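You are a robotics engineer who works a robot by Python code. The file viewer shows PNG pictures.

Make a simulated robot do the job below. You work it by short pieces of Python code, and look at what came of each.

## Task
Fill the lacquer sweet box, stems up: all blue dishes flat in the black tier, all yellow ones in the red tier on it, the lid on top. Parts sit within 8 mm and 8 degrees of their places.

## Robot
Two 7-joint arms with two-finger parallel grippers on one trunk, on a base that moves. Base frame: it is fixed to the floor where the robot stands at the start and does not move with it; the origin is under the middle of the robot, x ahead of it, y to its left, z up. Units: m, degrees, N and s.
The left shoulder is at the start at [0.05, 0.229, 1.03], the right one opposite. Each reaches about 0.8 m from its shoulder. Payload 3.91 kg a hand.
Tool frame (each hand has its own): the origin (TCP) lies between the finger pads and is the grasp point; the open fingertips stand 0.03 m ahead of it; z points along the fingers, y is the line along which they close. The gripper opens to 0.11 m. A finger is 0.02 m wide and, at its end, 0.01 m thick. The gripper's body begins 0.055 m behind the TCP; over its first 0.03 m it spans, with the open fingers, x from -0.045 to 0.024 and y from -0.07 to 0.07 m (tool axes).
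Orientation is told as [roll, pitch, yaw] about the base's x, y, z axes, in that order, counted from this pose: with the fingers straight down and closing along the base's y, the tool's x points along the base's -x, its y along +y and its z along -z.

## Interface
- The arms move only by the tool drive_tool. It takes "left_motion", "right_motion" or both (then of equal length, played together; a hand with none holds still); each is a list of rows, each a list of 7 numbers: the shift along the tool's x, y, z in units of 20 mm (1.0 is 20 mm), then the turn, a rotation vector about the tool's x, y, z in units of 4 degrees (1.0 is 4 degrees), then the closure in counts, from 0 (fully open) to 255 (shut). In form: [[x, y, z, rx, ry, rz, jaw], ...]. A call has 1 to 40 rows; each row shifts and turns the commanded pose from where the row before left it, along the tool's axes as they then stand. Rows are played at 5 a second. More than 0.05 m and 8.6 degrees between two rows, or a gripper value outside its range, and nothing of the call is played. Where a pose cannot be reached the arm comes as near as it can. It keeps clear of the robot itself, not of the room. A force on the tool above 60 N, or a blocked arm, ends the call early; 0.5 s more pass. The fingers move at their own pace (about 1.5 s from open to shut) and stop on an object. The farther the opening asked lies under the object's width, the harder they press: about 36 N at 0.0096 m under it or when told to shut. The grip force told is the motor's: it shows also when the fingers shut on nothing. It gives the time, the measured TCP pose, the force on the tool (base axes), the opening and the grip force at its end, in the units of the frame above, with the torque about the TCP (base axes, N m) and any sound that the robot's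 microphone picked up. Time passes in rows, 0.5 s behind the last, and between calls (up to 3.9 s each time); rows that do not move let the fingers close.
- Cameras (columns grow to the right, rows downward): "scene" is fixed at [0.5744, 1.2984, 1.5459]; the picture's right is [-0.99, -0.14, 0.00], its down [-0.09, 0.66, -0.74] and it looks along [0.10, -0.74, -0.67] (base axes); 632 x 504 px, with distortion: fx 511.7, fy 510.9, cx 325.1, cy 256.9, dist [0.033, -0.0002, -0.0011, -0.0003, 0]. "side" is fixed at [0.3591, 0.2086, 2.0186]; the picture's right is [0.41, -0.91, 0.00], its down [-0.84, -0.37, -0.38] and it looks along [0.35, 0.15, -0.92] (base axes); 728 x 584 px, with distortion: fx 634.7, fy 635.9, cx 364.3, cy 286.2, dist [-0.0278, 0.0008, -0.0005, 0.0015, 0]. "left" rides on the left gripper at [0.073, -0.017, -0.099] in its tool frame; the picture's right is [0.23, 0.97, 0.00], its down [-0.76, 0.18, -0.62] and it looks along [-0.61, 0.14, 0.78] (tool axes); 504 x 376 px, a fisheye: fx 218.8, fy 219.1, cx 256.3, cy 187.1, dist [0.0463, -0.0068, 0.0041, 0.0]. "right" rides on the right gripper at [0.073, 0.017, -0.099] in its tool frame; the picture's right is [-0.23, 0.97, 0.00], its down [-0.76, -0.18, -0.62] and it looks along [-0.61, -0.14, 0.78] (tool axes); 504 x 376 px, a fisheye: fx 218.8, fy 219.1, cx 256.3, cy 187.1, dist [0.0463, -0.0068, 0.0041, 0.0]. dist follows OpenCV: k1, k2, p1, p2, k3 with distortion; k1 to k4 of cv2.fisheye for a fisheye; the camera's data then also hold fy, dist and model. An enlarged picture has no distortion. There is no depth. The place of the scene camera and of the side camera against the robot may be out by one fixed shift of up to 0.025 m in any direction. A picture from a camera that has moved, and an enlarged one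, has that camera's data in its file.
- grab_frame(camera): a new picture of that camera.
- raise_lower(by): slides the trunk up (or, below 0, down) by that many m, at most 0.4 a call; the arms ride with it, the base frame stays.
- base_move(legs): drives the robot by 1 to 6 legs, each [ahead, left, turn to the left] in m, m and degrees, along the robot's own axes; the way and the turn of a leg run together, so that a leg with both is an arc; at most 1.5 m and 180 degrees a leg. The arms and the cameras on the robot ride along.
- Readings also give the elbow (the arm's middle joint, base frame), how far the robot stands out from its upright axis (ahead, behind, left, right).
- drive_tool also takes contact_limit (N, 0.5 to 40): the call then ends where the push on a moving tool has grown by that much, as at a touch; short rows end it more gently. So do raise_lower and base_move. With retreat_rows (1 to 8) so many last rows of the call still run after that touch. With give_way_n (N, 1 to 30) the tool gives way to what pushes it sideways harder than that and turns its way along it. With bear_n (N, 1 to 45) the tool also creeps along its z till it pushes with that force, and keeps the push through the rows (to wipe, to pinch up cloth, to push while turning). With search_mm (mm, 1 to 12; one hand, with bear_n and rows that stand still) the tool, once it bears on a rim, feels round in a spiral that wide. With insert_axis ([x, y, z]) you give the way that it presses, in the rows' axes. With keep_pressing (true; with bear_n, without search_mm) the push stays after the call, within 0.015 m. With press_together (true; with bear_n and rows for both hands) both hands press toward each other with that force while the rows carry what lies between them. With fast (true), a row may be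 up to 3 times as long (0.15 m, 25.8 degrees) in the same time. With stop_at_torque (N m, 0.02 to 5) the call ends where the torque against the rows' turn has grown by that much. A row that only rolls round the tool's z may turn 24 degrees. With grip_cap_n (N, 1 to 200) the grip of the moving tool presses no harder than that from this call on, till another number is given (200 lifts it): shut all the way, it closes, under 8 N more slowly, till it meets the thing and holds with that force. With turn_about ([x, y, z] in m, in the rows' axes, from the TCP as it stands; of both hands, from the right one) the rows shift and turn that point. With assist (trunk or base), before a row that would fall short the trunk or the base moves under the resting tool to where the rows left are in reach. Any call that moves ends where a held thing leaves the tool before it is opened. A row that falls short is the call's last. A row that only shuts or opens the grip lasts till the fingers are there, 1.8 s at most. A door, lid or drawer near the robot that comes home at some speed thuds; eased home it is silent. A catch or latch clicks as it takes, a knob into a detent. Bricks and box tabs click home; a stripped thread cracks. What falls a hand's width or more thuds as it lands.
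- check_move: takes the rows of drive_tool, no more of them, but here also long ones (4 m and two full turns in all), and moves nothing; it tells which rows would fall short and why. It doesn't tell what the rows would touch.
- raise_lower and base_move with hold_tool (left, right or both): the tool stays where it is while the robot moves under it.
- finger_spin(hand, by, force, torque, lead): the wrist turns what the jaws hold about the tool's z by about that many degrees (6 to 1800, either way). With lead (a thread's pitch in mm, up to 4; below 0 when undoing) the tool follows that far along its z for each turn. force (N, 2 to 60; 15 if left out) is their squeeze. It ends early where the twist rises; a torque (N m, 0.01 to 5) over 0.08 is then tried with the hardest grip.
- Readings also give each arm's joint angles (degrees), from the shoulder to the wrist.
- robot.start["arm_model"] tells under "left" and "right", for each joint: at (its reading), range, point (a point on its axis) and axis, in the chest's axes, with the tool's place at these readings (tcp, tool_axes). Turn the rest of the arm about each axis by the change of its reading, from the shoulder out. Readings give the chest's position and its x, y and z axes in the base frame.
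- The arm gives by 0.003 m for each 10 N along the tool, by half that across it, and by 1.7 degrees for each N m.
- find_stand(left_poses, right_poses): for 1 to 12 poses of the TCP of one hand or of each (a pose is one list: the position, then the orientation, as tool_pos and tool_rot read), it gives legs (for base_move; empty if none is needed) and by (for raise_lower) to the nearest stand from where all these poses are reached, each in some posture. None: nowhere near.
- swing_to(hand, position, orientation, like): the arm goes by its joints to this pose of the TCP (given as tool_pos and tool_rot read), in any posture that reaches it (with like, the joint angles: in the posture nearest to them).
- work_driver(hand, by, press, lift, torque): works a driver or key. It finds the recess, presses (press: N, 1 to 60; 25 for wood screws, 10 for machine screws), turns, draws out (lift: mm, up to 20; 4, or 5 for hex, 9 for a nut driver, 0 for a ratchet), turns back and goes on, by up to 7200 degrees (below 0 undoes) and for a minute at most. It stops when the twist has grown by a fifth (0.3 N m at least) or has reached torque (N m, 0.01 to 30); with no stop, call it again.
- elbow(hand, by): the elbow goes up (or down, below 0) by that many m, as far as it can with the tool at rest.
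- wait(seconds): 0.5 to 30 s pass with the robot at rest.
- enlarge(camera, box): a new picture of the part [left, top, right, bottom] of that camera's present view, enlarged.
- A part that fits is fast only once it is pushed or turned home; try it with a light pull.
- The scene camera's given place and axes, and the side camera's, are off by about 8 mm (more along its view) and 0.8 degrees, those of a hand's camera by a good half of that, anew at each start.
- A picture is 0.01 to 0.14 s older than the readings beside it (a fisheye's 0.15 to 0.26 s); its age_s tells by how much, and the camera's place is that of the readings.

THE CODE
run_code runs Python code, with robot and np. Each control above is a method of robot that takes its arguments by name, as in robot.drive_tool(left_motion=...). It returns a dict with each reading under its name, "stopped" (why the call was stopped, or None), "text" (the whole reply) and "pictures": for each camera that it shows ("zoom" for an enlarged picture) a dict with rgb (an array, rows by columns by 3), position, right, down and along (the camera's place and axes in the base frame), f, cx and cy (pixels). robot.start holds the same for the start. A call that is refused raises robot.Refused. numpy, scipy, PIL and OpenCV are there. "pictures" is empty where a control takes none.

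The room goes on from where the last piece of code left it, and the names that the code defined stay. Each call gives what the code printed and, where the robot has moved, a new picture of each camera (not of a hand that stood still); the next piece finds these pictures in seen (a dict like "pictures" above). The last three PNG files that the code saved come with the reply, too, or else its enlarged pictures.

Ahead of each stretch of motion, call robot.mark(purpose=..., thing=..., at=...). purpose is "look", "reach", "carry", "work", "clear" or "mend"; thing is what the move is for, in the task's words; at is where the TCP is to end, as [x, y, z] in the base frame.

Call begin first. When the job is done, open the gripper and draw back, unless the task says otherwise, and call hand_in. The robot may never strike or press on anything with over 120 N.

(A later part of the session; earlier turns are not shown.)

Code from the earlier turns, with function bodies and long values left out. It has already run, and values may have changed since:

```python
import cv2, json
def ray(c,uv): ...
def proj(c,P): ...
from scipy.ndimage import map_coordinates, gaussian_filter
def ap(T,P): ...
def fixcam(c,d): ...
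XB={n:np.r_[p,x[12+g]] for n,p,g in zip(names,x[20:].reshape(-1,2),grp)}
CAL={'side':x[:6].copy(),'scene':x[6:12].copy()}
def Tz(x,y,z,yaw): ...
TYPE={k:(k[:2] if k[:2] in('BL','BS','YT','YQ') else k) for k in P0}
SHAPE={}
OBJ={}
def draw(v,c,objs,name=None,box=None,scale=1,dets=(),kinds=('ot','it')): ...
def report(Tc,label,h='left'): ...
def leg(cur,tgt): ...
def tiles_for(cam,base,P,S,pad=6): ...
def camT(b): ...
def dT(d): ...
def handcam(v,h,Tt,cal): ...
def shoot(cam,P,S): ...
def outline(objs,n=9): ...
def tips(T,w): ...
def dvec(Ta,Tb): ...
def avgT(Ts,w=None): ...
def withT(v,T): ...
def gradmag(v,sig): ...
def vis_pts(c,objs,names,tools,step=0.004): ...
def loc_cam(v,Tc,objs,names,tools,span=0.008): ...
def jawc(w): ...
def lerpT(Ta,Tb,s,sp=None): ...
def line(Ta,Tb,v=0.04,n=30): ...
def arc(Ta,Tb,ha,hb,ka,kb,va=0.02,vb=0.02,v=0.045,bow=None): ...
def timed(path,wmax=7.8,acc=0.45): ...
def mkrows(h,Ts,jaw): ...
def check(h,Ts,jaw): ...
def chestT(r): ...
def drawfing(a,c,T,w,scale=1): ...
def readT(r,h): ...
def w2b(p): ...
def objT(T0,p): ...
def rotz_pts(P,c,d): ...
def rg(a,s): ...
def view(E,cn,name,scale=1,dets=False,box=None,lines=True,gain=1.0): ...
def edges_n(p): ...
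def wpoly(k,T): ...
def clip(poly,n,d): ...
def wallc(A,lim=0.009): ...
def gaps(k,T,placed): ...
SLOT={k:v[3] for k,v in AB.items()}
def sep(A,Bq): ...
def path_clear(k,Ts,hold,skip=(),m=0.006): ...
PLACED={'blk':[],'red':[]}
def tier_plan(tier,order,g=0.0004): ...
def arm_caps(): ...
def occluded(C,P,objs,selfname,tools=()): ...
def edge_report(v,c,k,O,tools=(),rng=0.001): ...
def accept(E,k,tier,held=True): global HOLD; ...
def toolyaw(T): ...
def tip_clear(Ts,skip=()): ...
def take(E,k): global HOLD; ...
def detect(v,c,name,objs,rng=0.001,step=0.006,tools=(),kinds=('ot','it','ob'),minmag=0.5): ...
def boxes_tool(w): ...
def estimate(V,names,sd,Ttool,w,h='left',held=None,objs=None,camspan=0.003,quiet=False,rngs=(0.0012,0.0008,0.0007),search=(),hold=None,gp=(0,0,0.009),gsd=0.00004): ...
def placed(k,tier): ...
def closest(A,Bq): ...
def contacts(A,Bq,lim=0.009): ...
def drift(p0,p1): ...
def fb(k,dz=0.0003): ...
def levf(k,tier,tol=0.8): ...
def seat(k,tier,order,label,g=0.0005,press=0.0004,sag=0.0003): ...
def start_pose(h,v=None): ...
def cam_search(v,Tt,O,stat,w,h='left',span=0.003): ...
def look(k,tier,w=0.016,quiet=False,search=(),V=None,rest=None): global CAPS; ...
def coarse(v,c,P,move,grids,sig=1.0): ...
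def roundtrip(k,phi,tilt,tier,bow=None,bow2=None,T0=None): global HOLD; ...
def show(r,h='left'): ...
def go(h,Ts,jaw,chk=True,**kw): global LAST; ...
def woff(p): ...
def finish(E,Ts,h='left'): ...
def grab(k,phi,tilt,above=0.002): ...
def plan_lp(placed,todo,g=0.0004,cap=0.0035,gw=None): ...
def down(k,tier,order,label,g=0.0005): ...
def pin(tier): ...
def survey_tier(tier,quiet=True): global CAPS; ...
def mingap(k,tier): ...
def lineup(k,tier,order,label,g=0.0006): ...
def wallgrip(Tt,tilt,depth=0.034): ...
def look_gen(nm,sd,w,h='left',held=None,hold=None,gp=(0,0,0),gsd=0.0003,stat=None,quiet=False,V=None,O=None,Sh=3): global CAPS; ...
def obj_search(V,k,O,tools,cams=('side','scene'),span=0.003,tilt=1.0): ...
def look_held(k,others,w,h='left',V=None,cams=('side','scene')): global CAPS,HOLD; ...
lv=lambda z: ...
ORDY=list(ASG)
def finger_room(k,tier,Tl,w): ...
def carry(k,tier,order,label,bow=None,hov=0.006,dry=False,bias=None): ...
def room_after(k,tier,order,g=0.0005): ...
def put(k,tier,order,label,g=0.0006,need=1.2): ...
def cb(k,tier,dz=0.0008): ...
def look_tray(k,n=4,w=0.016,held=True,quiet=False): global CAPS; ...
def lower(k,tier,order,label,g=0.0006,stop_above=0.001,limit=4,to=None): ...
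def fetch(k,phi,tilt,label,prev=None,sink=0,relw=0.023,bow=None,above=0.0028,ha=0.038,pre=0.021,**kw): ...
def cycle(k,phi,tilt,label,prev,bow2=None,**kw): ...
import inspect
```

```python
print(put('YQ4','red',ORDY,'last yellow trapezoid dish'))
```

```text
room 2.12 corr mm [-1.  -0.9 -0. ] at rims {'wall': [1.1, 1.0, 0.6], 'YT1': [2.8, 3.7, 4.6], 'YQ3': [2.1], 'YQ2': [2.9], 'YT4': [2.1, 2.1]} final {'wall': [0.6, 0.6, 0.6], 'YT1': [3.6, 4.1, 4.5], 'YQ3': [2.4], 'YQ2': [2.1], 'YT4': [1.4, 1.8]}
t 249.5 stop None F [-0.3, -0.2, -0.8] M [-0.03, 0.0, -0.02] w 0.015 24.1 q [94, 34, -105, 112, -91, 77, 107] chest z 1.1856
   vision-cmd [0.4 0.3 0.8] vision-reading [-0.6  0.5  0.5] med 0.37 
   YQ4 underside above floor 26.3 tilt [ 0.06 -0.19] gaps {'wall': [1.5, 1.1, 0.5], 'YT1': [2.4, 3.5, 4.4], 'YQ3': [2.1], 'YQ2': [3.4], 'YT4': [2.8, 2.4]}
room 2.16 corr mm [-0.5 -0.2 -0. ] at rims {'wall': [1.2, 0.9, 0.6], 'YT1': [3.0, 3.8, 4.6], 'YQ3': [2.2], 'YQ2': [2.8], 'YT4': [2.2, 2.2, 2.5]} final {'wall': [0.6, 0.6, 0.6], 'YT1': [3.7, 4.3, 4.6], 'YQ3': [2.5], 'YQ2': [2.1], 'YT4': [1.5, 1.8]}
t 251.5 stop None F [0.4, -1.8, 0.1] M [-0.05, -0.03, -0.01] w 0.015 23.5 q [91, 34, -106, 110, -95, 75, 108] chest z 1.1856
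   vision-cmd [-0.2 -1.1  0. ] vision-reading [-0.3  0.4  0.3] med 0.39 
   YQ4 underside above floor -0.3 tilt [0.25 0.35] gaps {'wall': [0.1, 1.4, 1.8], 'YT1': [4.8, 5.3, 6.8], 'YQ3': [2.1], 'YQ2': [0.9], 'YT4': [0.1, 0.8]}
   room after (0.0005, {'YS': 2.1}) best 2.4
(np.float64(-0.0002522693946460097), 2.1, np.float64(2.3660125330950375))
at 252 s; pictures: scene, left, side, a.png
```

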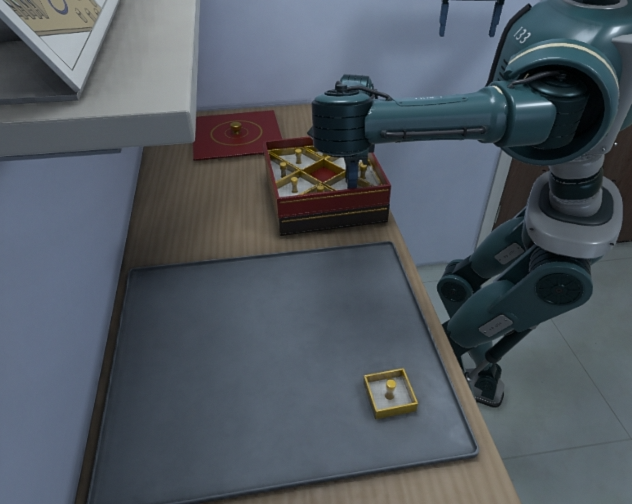

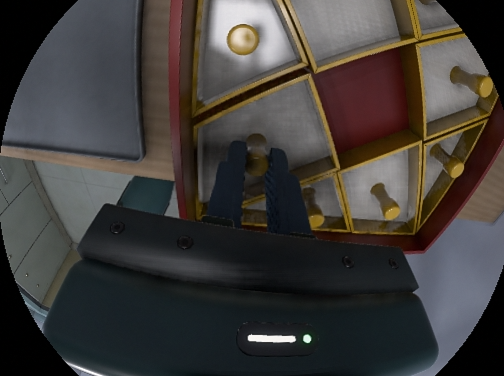

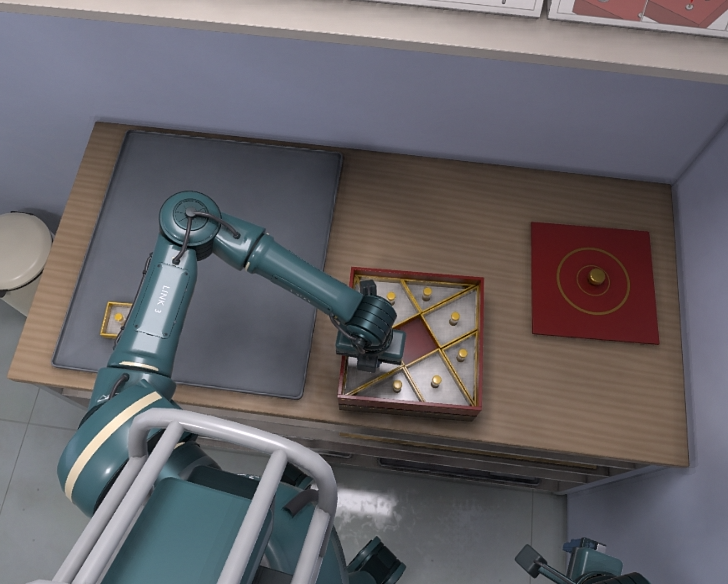

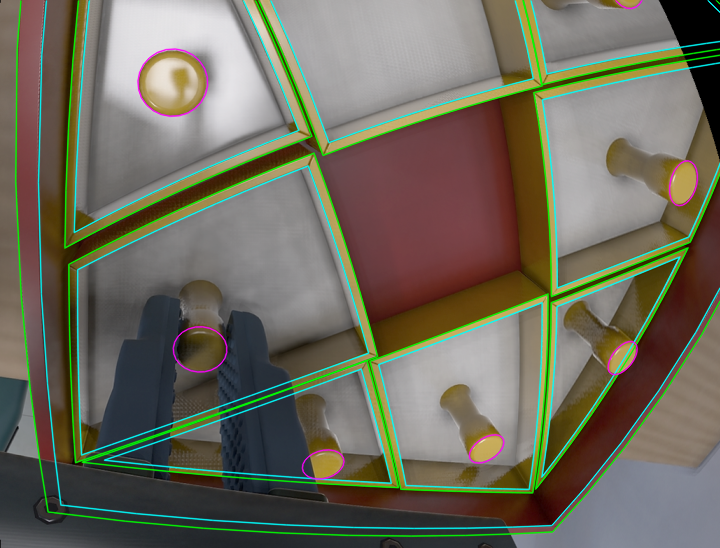

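```python
placed('YQ4','red')
print(dvec(OBJ['red']@SLOT['YQ4'],OBJ['YQ4']).round(1))
for ph in (150,170,190): roundtrip('YS',ph,0,'red')
```

```text
[  0.1  -1.8 -22.7  -0.    0.   -0.2]
YS 150 0 place yaw 92 fingers [96.3, 55.6] every row is in reach
YS 170 0 place yaw 112 fingers [94.2, 56.2] every row is in reach
YS 190 0 place yaw 132 fingers [95.2, 56.5] every row is in reach
at 252 s; pictures: scene, side
```

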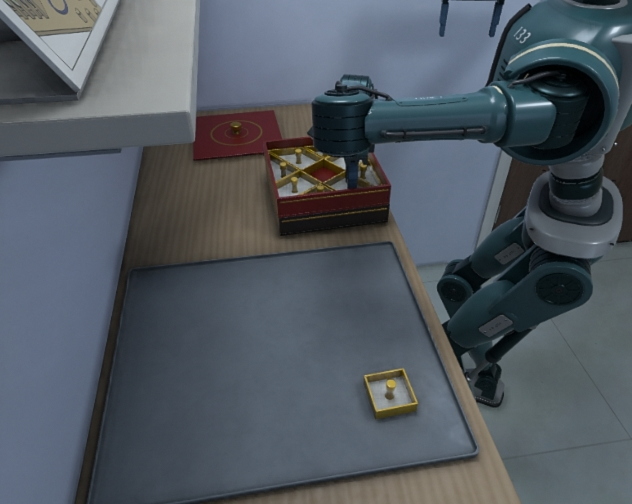

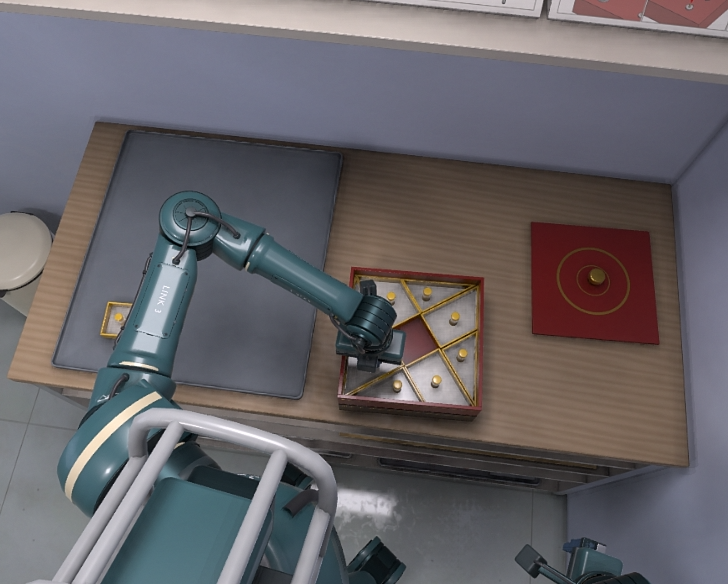

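```python
E=cycle('YS',172,0,'yellow square dish','last yellow trapezoid dish')
```

```text
t 252.1 stop None F [0.1, -0.1, 0.5] M [0.0, 0.0, 0.0] w 0.0229 0.1 q [91, 34, -106, 110, -95, 75, 108] chest z 1.1856
t 256.5 stop None F [-1.1, 0.8, 0.2] M [0.0, 0.01, 0.0] w 0.0301 0.0 q [98, 128, -117, 116, -103, 75, 17] chest z 1.1868
   vision-cmd [-3.5 -1.4 -2. ] vision-reading [0.3 0.4 0.1] med 0.37 
t 258.3 stop None F [-1.0, 0.3, 0.1] M [-0.03, -0.02, -0.01] w 0.015 22.2 q [99, 127, -120, 115, -105, 72, 17] chest z 1.1845
   vision-cmd [ 0.1 -1.2  1.7] vision-reading [ 0.3  0.6 -0.3] med 0.42 
   nudged [ 0.1  1.1  0.  -0.  -0.   0.2]
in hand [ 0.17 -0.15 34.47]
   survey moved {'red': 0.1, 'YT1': 0.3, 'YQ3': 0.3, 'YT3': 0.1, 'YQ1': 0.1, 'YT2': 0.0, 'YQ2': 0.3, 'YT4': 0.1, 'YQ4': 0.2} med 0.40
YS room 1.98 rows 20 clear (0.0336, 'red') fingers (94.6, 56.8)
t 262.8 stop None F [-0.2, 0.2, -1.1] M [0.01, -0.02, 0.02] w 0.0149 22.0 q [93, 23, -99, 89, -87, 82, 33] chest z 1.1884
   vision-cmd [-0.3 -0.3 -0.9] vision-reading [0.3 0.4 0.1] med 0.40 
   YS underside above floor 50.5 tilt [-0.15 -0.18] gaps {'wall': [], 'YQ3': [6.5, 6.3], 'YQ1': [2.2, 2.1], 'YT2': [3.6], 'YQ2': [-1.3, -1.5], 'YT4': [6.2], 'YQ4': [2.0, 2.3]}
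at 263 s; pictures: scene, left, side, a.png
```

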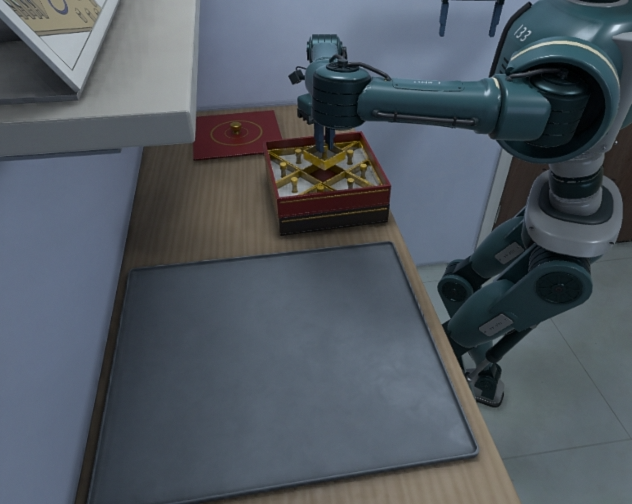

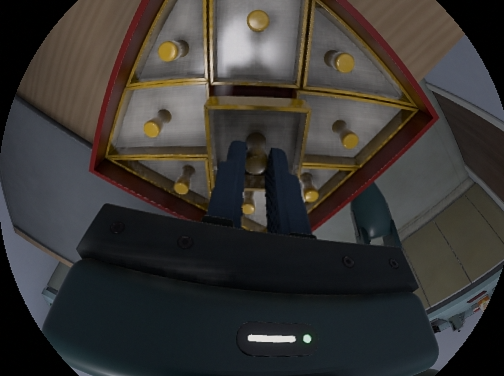

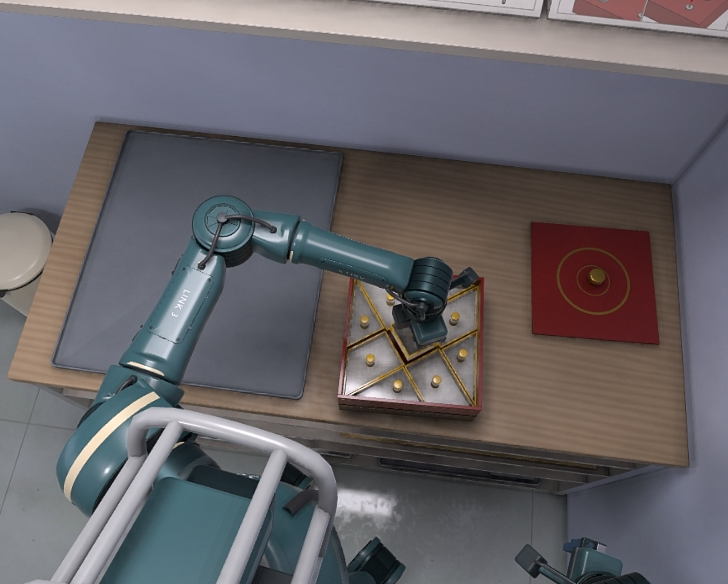

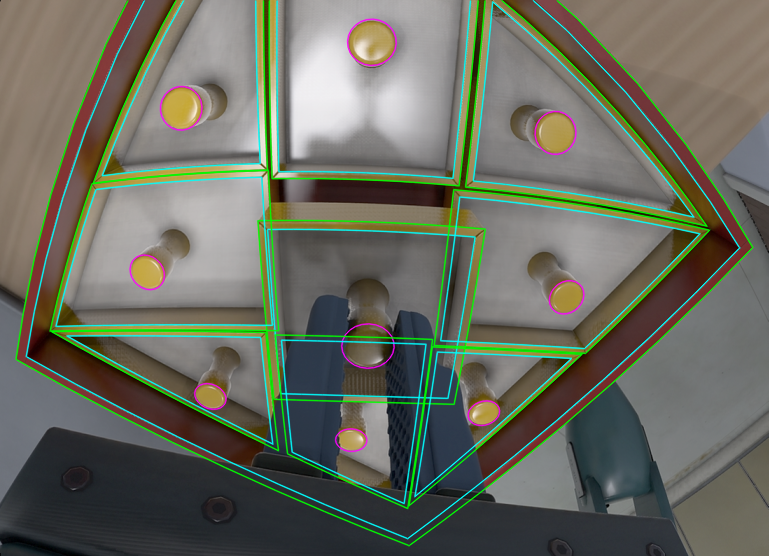

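```python
print(put('YS','red',ORDY,'yellow square dish',g=0.0018))
```

```text
room 2.06 corr mm [2.6 3.3 0. ] at rims {'wall': [], 'YQ3': [2.3, 2.1], 'YT3': [6.3], 'YQ1': [2.2, 2.1], 'YQ2': [2.9, 2.7], 'YT4': [6.6], 'YQ4': [2.3, 2.1]} final {'wall': [], 'YQ3': [2.1, 2.3], 'YT3': [6.5], 'YQ1': [2.5, 2.3], 'YQ2': [2.9, 2.7], 'YT4': [6.4], 'YQ4': [2.1, 1.8]}
t 265.2 stop None F [0.3, -0.7, -0.8] M [0.03, -0.05, -0.03] w 0.0149 22.8 q [90, 24, -100, 89, -90, 80, 32] chest z 1.1884
   vision-cmd [ 1.4  2.8 -0.3] vision-reading [1.1 0.  0.9] med 0.42 
   YS underside above floor 25.2 tilt [-0.12 -0.19] gaps {'wall': [], 'YT1': [5.3], 'YQ3': [-1.0, -0.9], 'YT3': [6.6], 'YQ1': [3.2, 2.7], 'YQ2': [5.9, 5.9], 'YQ4': [1.5, 1.4]}
line up [-1.2 -2.9 -1.6]
t 266.2 stop None F [0.1, -0.5, -1.2] M [-0.03, 0.01, -0.01] w 0.0149 22.7 q [90, 23, -100, 88, -90, 80, 32] chest z 1.1884
   vision-cmd [-0.1  0.1 -0.7] vision-reading [-0.3  0.3  0.4] med 0.40 
   YS underside above floor 22.9 tilt [-0.16 -0.2 ] gaps {'wall': [], 'YQ3': [2.6, 1.8], 'YT3': [6.3], 'YQ1': [2.1, 2.5], 'YQ2': [3.1, 2.4], 'YT4': [6.3], 'YQ4': [2.5, 1.7]}
room 2.08 corr mm [ 0.1 -0.   0. ] at rims {'wall': [], 'YQ3': [2.2, 2.1], 'YT3': [6.3], 'YQ1': [2.3, 2.1], 'YQ2': [2.9, 2.7], 'YT4': [6.6], 'YQ4': [2.3, 2.1]} final {'wall': [], 'YQ3': [2.3, 2.1], 'YT3': [6.5], 'YQ1': [2.5, 2.3], 'YQ2': [2.8, 2.6], 'YT4': [6.4], 'YQ4': [2.1, 1.9]}
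t 268.2 stop None F [0.3, 0.0, 0.0] M [-0.01, 0.02, -0.03] w 0.0149 22.5 q [88, 23, -101, 87, -91, 78, 33] chest z 1.1884
   vision-cmd [ 0.1 -0.5  0.2] vision-reading [-0.7  0.4  1.1] med 0.42 
   YS underside above floor -0.1 tilt [-0.11 -0.16] gaps {'wall': [], 'YQ3': [2.8, 2.5], 'YQ1': [2.1, 1.9], 'YQ2': [2.7, 2.5], 'YT4': [6.7], 'YQ4': [2.6, 2.2]}
(np.float64(-5.654434883123338e-05), 9, 9)
at 268 s; pictures: scene, left, side, a.png
```

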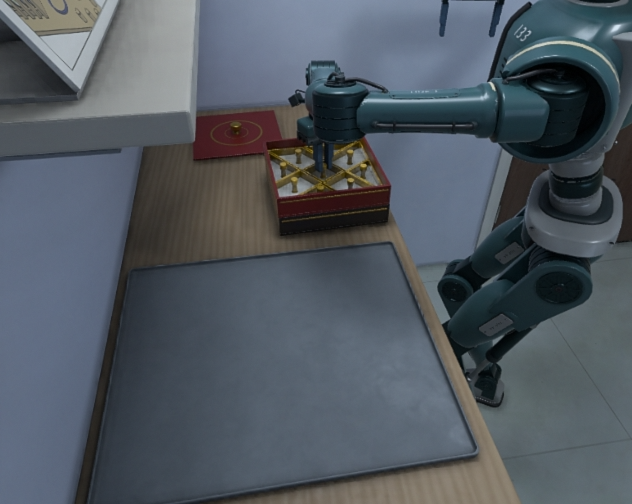

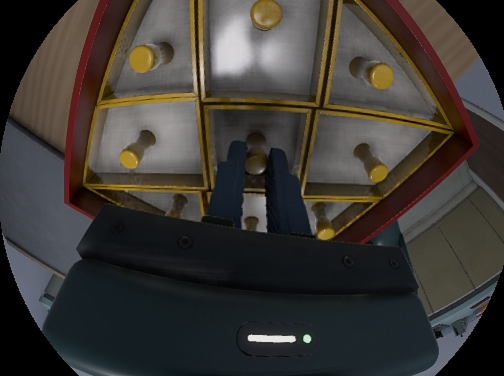

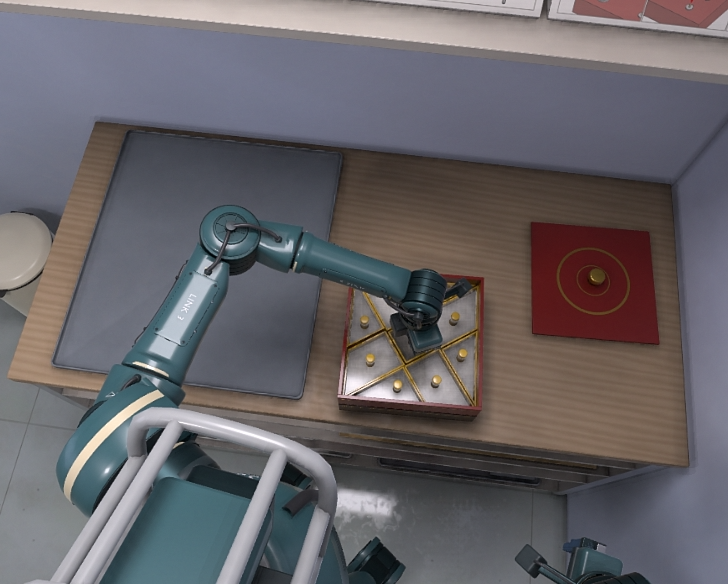

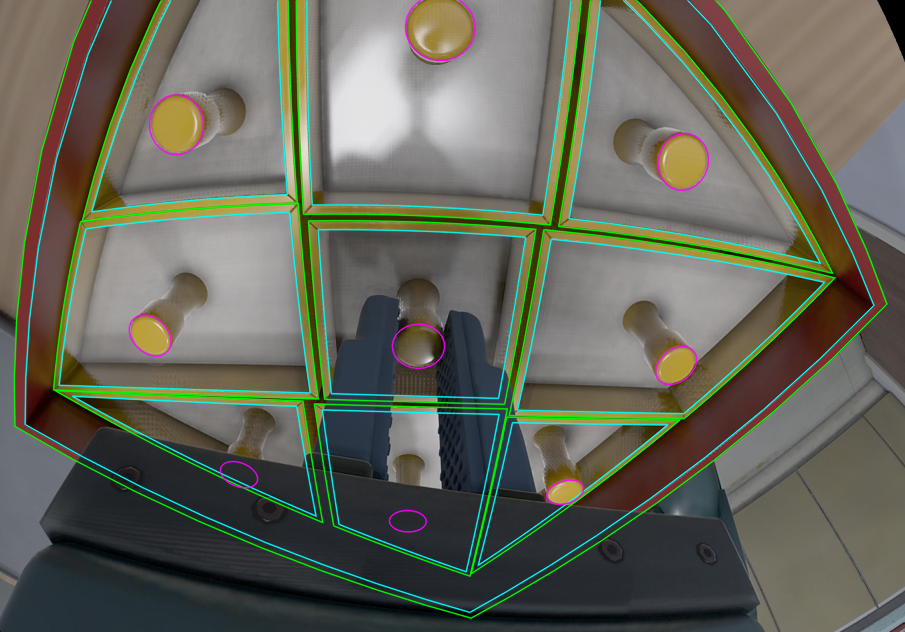

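```python
placed('YS','red')
for k in PLACED['red']: print(k,dvec(OBJ['red']@SLOT[k],OBJ[k]).round(1))
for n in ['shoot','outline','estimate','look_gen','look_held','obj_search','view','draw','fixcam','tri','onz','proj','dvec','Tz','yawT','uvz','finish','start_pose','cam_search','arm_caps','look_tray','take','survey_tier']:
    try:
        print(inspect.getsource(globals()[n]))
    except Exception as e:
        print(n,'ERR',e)
print(SHAPE.keys()); print(SHAPE['red'] if 'red' in SHAPE else None); print(TYPE)
```

```text
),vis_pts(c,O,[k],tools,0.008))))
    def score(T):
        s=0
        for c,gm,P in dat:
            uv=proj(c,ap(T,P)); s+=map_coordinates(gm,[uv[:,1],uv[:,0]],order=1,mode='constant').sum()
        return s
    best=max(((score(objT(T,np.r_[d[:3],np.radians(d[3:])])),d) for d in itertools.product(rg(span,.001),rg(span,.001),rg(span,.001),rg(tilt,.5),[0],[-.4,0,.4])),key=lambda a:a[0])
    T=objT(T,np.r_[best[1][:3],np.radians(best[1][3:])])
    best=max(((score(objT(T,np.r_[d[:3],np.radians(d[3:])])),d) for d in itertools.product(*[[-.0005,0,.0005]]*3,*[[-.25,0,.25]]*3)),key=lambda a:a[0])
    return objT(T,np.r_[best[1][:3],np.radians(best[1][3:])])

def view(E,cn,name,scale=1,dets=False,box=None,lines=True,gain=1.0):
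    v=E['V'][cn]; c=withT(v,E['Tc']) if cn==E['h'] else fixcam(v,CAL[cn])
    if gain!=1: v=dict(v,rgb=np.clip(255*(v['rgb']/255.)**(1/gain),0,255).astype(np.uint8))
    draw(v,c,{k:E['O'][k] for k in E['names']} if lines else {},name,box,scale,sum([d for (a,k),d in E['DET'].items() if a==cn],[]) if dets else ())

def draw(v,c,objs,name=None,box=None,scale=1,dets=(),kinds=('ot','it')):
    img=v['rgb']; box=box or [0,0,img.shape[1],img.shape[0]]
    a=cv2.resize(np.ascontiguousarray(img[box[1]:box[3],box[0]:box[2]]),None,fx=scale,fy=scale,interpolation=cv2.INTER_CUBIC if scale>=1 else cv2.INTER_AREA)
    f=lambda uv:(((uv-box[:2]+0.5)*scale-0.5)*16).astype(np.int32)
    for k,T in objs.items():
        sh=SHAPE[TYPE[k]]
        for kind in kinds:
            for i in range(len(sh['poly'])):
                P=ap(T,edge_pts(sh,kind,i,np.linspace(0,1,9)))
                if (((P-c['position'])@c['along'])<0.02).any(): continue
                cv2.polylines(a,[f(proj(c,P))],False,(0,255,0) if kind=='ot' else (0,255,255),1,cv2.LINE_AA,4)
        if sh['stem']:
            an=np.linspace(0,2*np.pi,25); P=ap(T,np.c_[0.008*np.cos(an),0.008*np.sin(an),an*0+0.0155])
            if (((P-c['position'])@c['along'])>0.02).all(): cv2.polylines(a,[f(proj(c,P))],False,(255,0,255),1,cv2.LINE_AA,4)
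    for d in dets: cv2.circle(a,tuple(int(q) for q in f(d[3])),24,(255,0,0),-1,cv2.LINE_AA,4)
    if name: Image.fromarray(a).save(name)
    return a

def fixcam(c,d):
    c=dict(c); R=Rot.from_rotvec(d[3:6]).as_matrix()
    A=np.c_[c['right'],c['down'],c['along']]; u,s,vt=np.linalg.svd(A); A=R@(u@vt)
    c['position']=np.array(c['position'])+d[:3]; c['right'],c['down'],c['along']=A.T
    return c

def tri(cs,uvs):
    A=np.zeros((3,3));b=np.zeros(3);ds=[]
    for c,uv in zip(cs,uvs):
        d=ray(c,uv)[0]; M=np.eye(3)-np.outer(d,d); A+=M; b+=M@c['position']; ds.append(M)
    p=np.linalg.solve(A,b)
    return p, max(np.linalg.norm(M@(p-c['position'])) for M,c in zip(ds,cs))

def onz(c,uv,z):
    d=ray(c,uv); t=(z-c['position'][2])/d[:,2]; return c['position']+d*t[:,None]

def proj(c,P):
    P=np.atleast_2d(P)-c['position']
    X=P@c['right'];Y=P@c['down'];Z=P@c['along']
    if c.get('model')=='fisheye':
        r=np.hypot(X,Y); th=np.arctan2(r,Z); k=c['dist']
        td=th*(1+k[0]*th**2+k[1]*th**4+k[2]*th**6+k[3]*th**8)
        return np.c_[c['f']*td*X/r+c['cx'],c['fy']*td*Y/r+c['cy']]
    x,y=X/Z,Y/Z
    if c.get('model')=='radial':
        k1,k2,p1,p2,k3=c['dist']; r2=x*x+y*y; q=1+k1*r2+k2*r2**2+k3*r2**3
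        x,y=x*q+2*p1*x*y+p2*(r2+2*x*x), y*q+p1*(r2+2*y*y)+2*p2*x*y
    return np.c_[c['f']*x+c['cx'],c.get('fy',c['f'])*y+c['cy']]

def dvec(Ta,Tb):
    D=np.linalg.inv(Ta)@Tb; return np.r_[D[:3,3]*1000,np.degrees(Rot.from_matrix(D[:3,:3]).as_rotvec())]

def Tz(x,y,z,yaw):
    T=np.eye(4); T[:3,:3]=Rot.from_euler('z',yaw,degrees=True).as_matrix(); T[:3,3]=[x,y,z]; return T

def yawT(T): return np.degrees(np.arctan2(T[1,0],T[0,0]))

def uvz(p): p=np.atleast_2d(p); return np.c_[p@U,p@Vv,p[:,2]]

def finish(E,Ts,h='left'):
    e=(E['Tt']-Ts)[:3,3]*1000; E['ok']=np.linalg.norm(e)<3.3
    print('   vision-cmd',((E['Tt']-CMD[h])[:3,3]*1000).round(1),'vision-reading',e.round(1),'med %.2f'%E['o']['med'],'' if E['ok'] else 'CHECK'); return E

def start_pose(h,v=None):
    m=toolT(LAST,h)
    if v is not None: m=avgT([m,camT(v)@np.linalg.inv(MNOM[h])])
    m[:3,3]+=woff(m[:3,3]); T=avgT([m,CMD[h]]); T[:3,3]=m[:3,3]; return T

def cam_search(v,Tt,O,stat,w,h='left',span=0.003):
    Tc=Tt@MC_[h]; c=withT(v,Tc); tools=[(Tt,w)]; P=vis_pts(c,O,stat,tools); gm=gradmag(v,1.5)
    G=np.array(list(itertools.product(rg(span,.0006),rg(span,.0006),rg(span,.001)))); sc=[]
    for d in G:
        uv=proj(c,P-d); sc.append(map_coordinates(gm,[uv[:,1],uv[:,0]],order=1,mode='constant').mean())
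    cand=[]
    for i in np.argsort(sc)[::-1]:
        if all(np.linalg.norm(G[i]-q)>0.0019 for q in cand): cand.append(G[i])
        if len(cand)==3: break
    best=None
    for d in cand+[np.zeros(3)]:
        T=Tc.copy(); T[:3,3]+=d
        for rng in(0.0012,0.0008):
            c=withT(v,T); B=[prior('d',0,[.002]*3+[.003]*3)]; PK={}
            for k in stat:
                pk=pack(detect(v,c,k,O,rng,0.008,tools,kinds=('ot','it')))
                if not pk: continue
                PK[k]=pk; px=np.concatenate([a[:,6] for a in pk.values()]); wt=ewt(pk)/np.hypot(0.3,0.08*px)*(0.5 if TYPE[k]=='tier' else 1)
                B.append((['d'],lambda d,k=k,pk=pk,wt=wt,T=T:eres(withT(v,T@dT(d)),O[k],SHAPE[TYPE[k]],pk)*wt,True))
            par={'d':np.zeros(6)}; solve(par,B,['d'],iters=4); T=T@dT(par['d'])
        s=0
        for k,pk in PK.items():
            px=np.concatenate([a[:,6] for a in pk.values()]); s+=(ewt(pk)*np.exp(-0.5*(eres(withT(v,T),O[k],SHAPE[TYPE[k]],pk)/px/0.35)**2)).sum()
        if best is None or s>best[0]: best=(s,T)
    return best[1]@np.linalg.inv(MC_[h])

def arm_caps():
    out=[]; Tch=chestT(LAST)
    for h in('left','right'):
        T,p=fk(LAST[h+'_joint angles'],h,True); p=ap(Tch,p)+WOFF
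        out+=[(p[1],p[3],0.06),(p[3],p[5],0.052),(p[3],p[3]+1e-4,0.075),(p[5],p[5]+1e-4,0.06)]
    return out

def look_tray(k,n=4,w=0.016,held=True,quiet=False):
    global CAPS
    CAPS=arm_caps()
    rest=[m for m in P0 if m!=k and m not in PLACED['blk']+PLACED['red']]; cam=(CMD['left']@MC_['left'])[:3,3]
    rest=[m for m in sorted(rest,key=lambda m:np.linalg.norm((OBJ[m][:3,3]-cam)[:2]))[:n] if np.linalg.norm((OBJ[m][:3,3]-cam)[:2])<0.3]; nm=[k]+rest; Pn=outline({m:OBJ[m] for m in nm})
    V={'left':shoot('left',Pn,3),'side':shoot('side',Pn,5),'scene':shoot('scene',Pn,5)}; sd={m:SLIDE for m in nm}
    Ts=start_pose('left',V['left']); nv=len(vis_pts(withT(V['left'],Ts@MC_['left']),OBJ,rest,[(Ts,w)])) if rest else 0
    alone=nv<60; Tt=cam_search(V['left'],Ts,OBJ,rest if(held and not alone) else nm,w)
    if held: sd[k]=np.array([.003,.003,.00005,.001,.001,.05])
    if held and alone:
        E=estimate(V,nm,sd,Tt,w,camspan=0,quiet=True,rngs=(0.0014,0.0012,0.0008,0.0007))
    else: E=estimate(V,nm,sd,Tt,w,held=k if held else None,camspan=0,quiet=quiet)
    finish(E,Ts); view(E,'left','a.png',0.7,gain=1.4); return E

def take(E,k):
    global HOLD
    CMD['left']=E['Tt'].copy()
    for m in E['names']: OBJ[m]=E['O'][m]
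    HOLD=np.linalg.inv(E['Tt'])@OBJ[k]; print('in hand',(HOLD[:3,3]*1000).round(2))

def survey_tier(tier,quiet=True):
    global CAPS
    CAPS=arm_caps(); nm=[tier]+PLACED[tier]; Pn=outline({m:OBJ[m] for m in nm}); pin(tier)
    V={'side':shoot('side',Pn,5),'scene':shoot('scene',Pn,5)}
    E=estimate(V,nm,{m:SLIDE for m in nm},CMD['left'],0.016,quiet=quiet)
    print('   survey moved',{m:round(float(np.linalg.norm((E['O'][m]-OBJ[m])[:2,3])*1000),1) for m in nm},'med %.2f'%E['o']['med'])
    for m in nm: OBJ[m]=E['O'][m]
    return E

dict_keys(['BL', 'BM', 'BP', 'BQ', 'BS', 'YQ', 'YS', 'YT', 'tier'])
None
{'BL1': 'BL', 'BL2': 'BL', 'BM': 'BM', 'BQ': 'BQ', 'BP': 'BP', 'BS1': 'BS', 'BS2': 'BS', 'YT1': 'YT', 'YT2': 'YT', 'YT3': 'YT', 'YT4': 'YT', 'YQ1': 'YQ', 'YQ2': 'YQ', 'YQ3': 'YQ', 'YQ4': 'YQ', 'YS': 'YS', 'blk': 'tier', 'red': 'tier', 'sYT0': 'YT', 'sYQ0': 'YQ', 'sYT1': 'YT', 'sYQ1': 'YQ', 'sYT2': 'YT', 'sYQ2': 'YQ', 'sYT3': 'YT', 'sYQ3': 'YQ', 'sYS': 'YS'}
at 268 s; pictures: none, as the robot has not moved
```

```python
for k in PLACED['red']: print(k,dvec(OBJ['red']@SLOT[k],OBJ[k]).round(1))
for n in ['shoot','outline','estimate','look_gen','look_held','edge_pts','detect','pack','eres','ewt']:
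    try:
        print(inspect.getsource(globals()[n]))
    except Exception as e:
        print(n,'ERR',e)
print(SHAPE['tier'])
```

```text
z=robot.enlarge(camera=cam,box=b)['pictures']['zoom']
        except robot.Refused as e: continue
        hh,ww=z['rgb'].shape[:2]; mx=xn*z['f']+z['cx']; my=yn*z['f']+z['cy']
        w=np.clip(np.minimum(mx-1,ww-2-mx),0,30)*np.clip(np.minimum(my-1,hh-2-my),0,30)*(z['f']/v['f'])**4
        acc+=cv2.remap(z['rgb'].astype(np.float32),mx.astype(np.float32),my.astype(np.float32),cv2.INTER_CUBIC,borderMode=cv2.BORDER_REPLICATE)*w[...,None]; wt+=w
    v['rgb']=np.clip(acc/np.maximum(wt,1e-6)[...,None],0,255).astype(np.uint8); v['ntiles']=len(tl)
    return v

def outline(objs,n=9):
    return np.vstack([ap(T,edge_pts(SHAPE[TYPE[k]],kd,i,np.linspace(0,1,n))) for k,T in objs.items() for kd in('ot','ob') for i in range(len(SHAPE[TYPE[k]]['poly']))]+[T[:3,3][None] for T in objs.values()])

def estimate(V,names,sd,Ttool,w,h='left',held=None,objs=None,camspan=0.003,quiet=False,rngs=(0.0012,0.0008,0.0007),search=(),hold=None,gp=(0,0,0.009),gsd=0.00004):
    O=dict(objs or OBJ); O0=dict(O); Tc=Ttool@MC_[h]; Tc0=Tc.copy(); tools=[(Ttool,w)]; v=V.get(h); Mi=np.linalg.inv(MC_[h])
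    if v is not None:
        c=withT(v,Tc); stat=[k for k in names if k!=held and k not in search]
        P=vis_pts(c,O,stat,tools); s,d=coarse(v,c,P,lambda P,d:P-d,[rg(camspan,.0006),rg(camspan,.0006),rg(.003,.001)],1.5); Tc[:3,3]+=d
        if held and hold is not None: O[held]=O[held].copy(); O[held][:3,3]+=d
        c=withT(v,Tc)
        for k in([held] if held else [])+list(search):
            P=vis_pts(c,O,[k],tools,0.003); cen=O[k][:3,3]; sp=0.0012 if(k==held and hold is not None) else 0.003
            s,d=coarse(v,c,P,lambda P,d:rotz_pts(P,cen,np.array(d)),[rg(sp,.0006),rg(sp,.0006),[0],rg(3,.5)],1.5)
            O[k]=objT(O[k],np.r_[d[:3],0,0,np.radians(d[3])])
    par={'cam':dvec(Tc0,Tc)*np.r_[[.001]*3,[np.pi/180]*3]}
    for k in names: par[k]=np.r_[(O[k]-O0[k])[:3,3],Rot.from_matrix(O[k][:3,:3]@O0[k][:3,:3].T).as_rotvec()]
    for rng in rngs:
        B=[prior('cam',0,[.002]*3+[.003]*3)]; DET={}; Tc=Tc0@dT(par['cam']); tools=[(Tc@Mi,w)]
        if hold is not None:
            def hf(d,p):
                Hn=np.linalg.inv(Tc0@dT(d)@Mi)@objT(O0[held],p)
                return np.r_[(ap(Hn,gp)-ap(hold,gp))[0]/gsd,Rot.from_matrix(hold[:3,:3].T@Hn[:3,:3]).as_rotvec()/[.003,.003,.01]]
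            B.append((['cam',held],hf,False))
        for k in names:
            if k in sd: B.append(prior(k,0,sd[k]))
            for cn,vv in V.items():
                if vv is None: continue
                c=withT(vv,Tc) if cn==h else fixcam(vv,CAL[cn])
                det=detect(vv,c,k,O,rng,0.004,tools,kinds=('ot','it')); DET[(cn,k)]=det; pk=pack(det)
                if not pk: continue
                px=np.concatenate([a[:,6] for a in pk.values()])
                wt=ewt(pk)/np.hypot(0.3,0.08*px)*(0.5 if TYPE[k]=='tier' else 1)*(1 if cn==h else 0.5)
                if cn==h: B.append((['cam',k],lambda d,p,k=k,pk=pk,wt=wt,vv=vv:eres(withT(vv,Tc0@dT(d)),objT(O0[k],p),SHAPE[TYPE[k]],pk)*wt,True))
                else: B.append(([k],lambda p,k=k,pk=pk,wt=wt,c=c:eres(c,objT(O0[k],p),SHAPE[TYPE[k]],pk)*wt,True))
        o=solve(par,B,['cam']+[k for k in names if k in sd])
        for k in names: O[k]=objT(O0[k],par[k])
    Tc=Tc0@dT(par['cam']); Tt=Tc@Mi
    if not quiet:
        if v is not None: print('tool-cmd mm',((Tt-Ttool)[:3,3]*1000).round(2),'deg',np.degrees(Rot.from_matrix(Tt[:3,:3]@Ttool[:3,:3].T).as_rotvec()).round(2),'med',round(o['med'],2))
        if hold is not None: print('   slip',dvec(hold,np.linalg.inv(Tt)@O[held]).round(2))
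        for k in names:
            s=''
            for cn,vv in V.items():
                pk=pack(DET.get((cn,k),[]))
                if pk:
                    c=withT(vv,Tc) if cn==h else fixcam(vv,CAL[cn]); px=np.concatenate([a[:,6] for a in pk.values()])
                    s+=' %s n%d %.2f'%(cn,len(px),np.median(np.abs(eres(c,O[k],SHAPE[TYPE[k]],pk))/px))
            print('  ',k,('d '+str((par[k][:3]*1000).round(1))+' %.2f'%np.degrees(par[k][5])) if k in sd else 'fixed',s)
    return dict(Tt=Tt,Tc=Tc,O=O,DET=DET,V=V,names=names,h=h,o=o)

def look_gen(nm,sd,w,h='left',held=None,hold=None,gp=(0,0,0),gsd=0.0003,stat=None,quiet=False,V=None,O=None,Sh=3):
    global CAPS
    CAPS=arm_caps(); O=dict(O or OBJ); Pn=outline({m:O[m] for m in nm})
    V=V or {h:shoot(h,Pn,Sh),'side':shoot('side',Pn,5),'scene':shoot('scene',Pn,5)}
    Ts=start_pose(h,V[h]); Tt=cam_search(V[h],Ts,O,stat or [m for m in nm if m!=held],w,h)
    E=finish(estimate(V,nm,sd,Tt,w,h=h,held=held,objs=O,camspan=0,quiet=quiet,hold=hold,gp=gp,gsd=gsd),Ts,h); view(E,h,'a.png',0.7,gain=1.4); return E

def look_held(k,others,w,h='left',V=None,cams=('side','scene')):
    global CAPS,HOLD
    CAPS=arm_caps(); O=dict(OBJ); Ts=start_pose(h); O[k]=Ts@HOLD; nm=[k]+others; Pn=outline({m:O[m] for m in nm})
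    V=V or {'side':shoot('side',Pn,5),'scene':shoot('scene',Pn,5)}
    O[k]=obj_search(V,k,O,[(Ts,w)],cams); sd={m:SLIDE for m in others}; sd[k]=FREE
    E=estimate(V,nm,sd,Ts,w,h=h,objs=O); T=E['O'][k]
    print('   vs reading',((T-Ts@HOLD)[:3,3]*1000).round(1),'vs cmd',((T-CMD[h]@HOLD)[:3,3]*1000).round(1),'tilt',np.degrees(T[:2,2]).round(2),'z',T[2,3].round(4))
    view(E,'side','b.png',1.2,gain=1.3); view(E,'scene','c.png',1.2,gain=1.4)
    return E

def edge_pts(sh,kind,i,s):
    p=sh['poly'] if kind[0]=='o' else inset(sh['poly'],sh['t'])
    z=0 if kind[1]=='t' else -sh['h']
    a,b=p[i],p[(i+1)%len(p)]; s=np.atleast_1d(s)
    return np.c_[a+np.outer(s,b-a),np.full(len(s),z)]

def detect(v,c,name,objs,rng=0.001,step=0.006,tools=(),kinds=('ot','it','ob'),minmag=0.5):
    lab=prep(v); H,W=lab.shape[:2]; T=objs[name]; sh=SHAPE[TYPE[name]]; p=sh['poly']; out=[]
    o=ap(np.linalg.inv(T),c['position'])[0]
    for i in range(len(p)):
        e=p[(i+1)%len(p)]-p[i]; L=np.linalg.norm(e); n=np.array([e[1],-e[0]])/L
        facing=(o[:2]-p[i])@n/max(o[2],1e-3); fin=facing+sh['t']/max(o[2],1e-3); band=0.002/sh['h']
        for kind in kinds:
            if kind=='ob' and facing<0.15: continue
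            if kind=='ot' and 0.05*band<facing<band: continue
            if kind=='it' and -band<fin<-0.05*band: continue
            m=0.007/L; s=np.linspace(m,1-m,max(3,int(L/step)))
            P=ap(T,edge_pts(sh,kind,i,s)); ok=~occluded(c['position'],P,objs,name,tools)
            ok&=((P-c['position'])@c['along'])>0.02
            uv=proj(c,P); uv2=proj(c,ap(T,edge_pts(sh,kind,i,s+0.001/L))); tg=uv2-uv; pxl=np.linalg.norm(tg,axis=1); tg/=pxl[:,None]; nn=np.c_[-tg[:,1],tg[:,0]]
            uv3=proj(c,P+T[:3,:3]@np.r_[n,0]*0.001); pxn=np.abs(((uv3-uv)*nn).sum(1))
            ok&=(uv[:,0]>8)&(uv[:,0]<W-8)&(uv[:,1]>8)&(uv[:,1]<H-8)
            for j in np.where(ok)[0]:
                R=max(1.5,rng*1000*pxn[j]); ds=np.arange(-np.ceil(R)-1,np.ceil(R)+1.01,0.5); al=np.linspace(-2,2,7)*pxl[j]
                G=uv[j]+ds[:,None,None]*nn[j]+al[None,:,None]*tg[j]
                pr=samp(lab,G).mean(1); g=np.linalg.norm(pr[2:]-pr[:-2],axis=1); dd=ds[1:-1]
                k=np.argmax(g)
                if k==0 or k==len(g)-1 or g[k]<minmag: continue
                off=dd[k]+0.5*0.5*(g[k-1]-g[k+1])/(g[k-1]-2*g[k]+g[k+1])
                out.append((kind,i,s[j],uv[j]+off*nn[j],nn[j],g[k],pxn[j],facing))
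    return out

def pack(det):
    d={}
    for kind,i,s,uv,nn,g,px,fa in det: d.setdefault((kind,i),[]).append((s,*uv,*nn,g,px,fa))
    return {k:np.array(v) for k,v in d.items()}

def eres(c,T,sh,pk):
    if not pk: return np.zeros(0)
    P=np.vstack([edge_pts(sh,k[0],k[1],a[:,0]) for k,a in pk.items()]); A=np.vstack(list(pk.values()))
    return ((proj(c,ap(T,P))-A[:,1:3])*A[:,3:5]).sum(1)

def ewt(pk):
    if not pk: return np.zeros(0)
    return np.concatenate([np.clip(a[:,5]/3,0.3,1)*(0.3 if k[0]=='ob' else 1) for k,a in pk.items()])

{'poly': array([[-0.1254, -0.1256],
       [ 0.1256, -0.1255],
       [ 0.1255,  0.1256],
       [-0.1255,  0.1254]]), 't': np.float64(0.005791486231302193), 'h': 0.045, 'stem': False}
at 268 s; pictures: none, as the robot has not moved
```

```python
for k in PLACED['red']: print(k,dvec(OBJ['red']@SLOT[k],OBJ[k]).round(1))
print({k:v for k,v in XB.items() if k[0] in('lid','knob')})
SHAPE['lid']={'poly':np.array([[-1,-1],[1,-1],[1,1],[-1,1]])*0.1255,'t':0.0058,'h':0.005,'stem':False}; TYPE['lid']='lid'
L0=Tz(1.005,-0.013,0.811,19.3)
Pn=outline({'lid':L0})
VL={'side':shoot('side',Pn,6),'scene':shoot('scene',Pn,6)}
for cn,nm in(('side','a.png'),('scene','b.png')):
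    v=VL[cn]; print(v['rgb'].shape)
    vv=dict(v,rgb=np.clip(255*(v['rgb']/255.)**(1/1.4),0,255).astype(np.uint8))
    draw(vv,fixcam(v,CAL[cn]),{'lid':L0},nm,None,1.0 if cn=='side' else 1.5,kinds=('ot',))
```

```text
YT1 [  0.9  -1.1 -22.7   0.    0.   -0.3]
YQ3 [ -0.4   0.1 -22.8  -0.   -0.    0.2]
YT3 [ -1.8   1.  -22.7  -0.    0.    0.2]
YQ1 [ -0.3  -0.9 -22.8   0.   -0.   -0.2]
YT2 [ -0.3   0.2 -22.8  -0.   -0.    0.1]
YQ2 [ -0.9  -0.6 -22.8   0.    0.    0.1]
YT4 [ -1.6   0.4 -22.8   0.   -0.    0.2]
YQ4 [ -0.1  -1.9 -22.8  -0.    0.    0.3]
YS [ -0.3   0.3 -22.7   0.   -0.    0. ]
{('lid', 0): array([0.844 , 0.0665, 0.8089]), ('lid', 1): array([ 0.927 , -0.1696,  0.8089]), ('knob', 0): array([ 1.0035, -0.011 ,  0.8354])}
(822, 858, 3)
(384, 642, 3)
at 268 s; pictures: a.png, b.png
```

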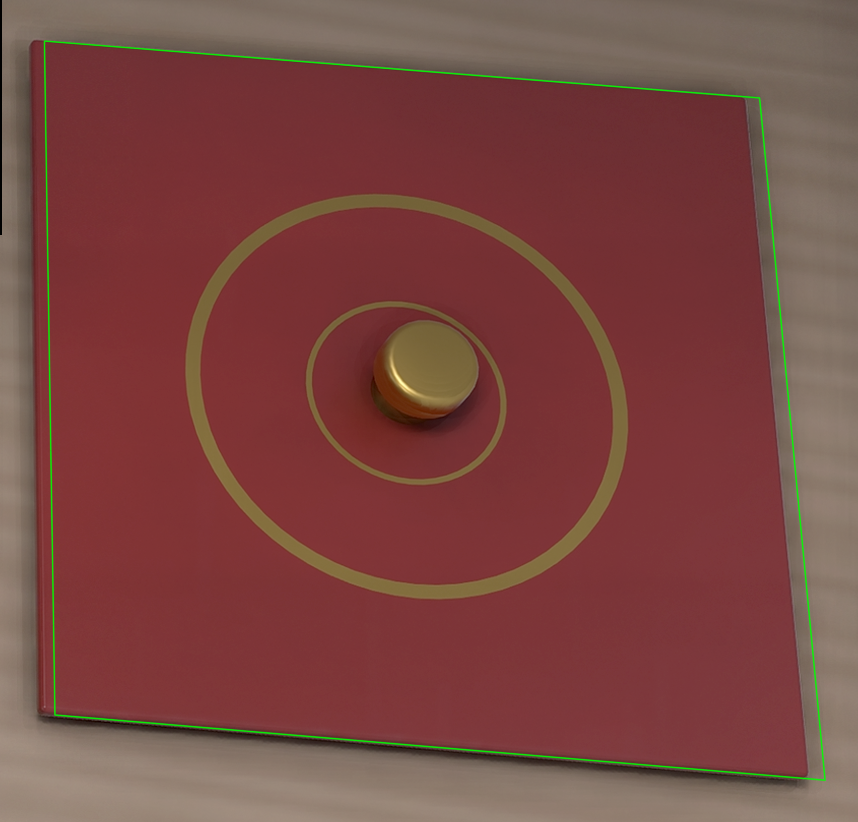

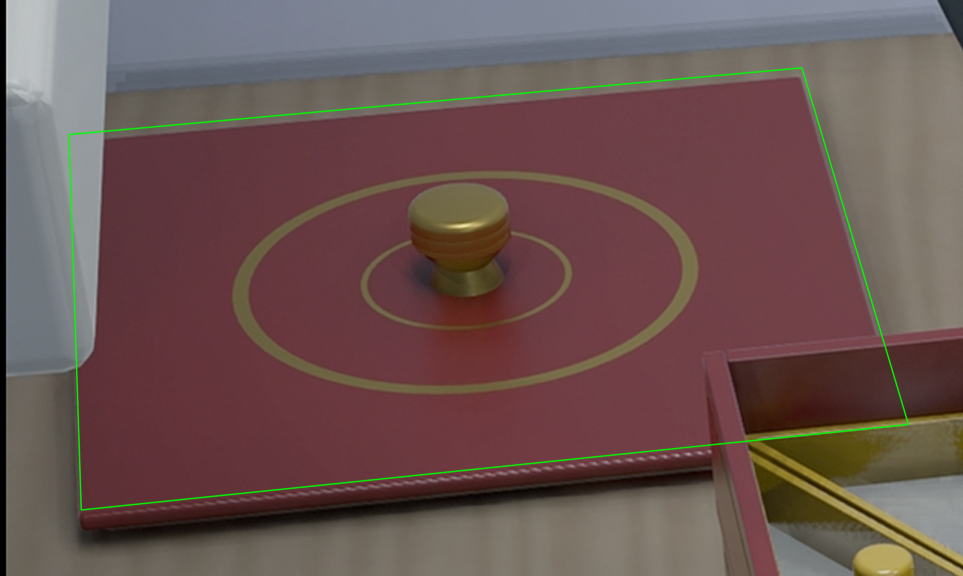

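```python
from scipy.optimize import least_squares
def goldness(v):
    if 'gold' not in v:
        a=v['rgb'].astype(np.float32)**1.0; a=cv2.GaussianBlur(a,(0,0),1.0); v['gold']=(a[...,1]+1)/(a[...,0]+1)
    return v['gold']
def ring_det(v,c,T,r,half=0.006,n=90,skip=None):
    """centre of the gold band along radial lines; returns angles, pixel positions of inner and outer edge"""
    G=v['rgb'][...,1].astype(np.float32); G=cv2.GaussianBlur(G,(0,0),0.8); out=[]; rs=np.linspace(r-half,r+half,81); H,W=G.shape
    for a in np.linspace(0,2*np.pi,n,endpoint=False):
        pr=[]
        for da in(-0.015,0,0.015):
            uv=proj(c,ap(T,np.c_[rs*np.cos(a+da),rs*np.sin(a+da),rs*0])); pr.append(map_coordinates(G,[uv[:,1],uv[:,0]],order=1))
        uv=proj(c,ap(T,np.c_[rs*np.cos(a),rs*np.sin(a),rs*0]))
        if uv.min()<4 or uv[:,0].max()>W-4 or uv[:,1].max()>H-4: continue
        if skip is not None and skip(ap(T,[r*np.cos(a),r*np.sin(a),0])): continue
        p=np.mean(pr,0); lo,hi=p[:6].mean(),p[-6:].mean(); base=np.linspace(lo,hi,len(p)); q=p-base; pk=q.max()
        if pk<8 or abs(lo-hi)>0.35*pk: continue
        i=np.argmax(q); j0=i; j1=i
        while j0>0 and q[j0]>pk/2: j0-=1
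        while j1<len(q)-1 and q[j1]>pk/2: j1+=1
        if j0==0 or j1==len(q)-1: continue
        x0=j0+(pk/2-q[j0])/(q[j0+1]-q[j0]); x1=j1-(pk/2-q[j1])/(q[j1-1]-q[j1]); f=lambda x:np.array([np.interp(x,np.arange(81),uv[:,m]) for m in(0,1)])
        out.append(np.r_[a,f((x0+x1)/2),(x1-x0)*(rs[1]-rs[0])])
    return np.array(out)
def onT(c,uv,T):
    d=ray(c,uv); Ti=np.linalg.inv(T); o=ap(Ti,c['position'])[0]; d=d@Ti[:3,:3].T; return o+d*(-o[2]/d[:,2])[:,None]
CS={cn:fixcam(VL[cn],CAL[cn]) for cn in VL}
print(onT(CS['side'],np.array([[193,370],[620,425],[309,380],[503,405]]),L0).round(4))
L1=L0@dT(np.array([0,0.004,0,0,0,0])); R=[0.0745,0.0335]
for it in range(3):
    D={(cn,i):ring_det(VL[cn],CS[cn],L1,R[i],0.007 if it==0 else 0.005) for cn in VL for i in(0,1)}
    def res(p):
        T=objT(L1,np.r_[p[:3],0,0,0]); return np.concatenate([np.hypot(*onT(CS[cn],d[:,1:3],T)[:,:2].T)-p[3+i] for (cn,i),d in D.items() if len(d)])*1000
    s=least_squares(res,np.r_[0,0,0,R],loss='soft_l1',f_scale=0.2,x_scale=0.001); L1=objT(L1,np.r_[s.x[:3],0,0,0]); R=list(s.x[3:])
    print({k:(len(d),round(np.median(d[:,3])*1000,2)) for k,d in D.items() if len(d)},L1[:3,3].round(4),np.round(R,5),np.median(np.abs(s.fun)).round(3))
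for cn,nm in(('side','a.png'),('scene','b.png')):
    v=VL[cn]; vv=dict(v,rgb=np.clip(255*(v['rgb']/255.)**(1/1.4),0,255).astype(np.uint8))
    draw(vv,CS[cn],{'lid':L1},nm,None,1.2 if cn=='side' else 1.8,kinds=('ot',))
```

```text
[[ 0.0026  0.0765  0.    ]
 [-0.0048 -0.0676  0.    ]
 [ 0.0024  0.0371  0.    ]
 [-0.001  -0.0284  0.    ]]
{('side', 0): (90, np.float64(5.04)), ('side', 1): (74, np.float64(2.06)), ('scene', 0): (88, np.float64(5.06)), ('scene', 1): (73, np.float64(2.4))} [ 1.0043 -0.0084  0.8114] [0.0722 0.0328] 0.033
{('side', 0): (90, np.float64(5.04)), ('side', 1): (78, np.float64(2.06)), ('scene', 0): (88, np.float64(5.11)), ('scene', 1): (75, np.float64(2.39))} [ 1.0043 -0.0084  0.8114] [0.0722 0.0328] 0.034
{('side', 0): (90, np.float64(5.04)), ('side', 1): (78, np.float64(2.06)), ('scene', 0): (88, np.float64(5.11)), ('scene', 1): (75, np.float64(2.39))} [ 1.0043 -0.0084  0.8114] [0.0722 0.0328] 0.034
at 268 s; pictures: a.png, b.png
```

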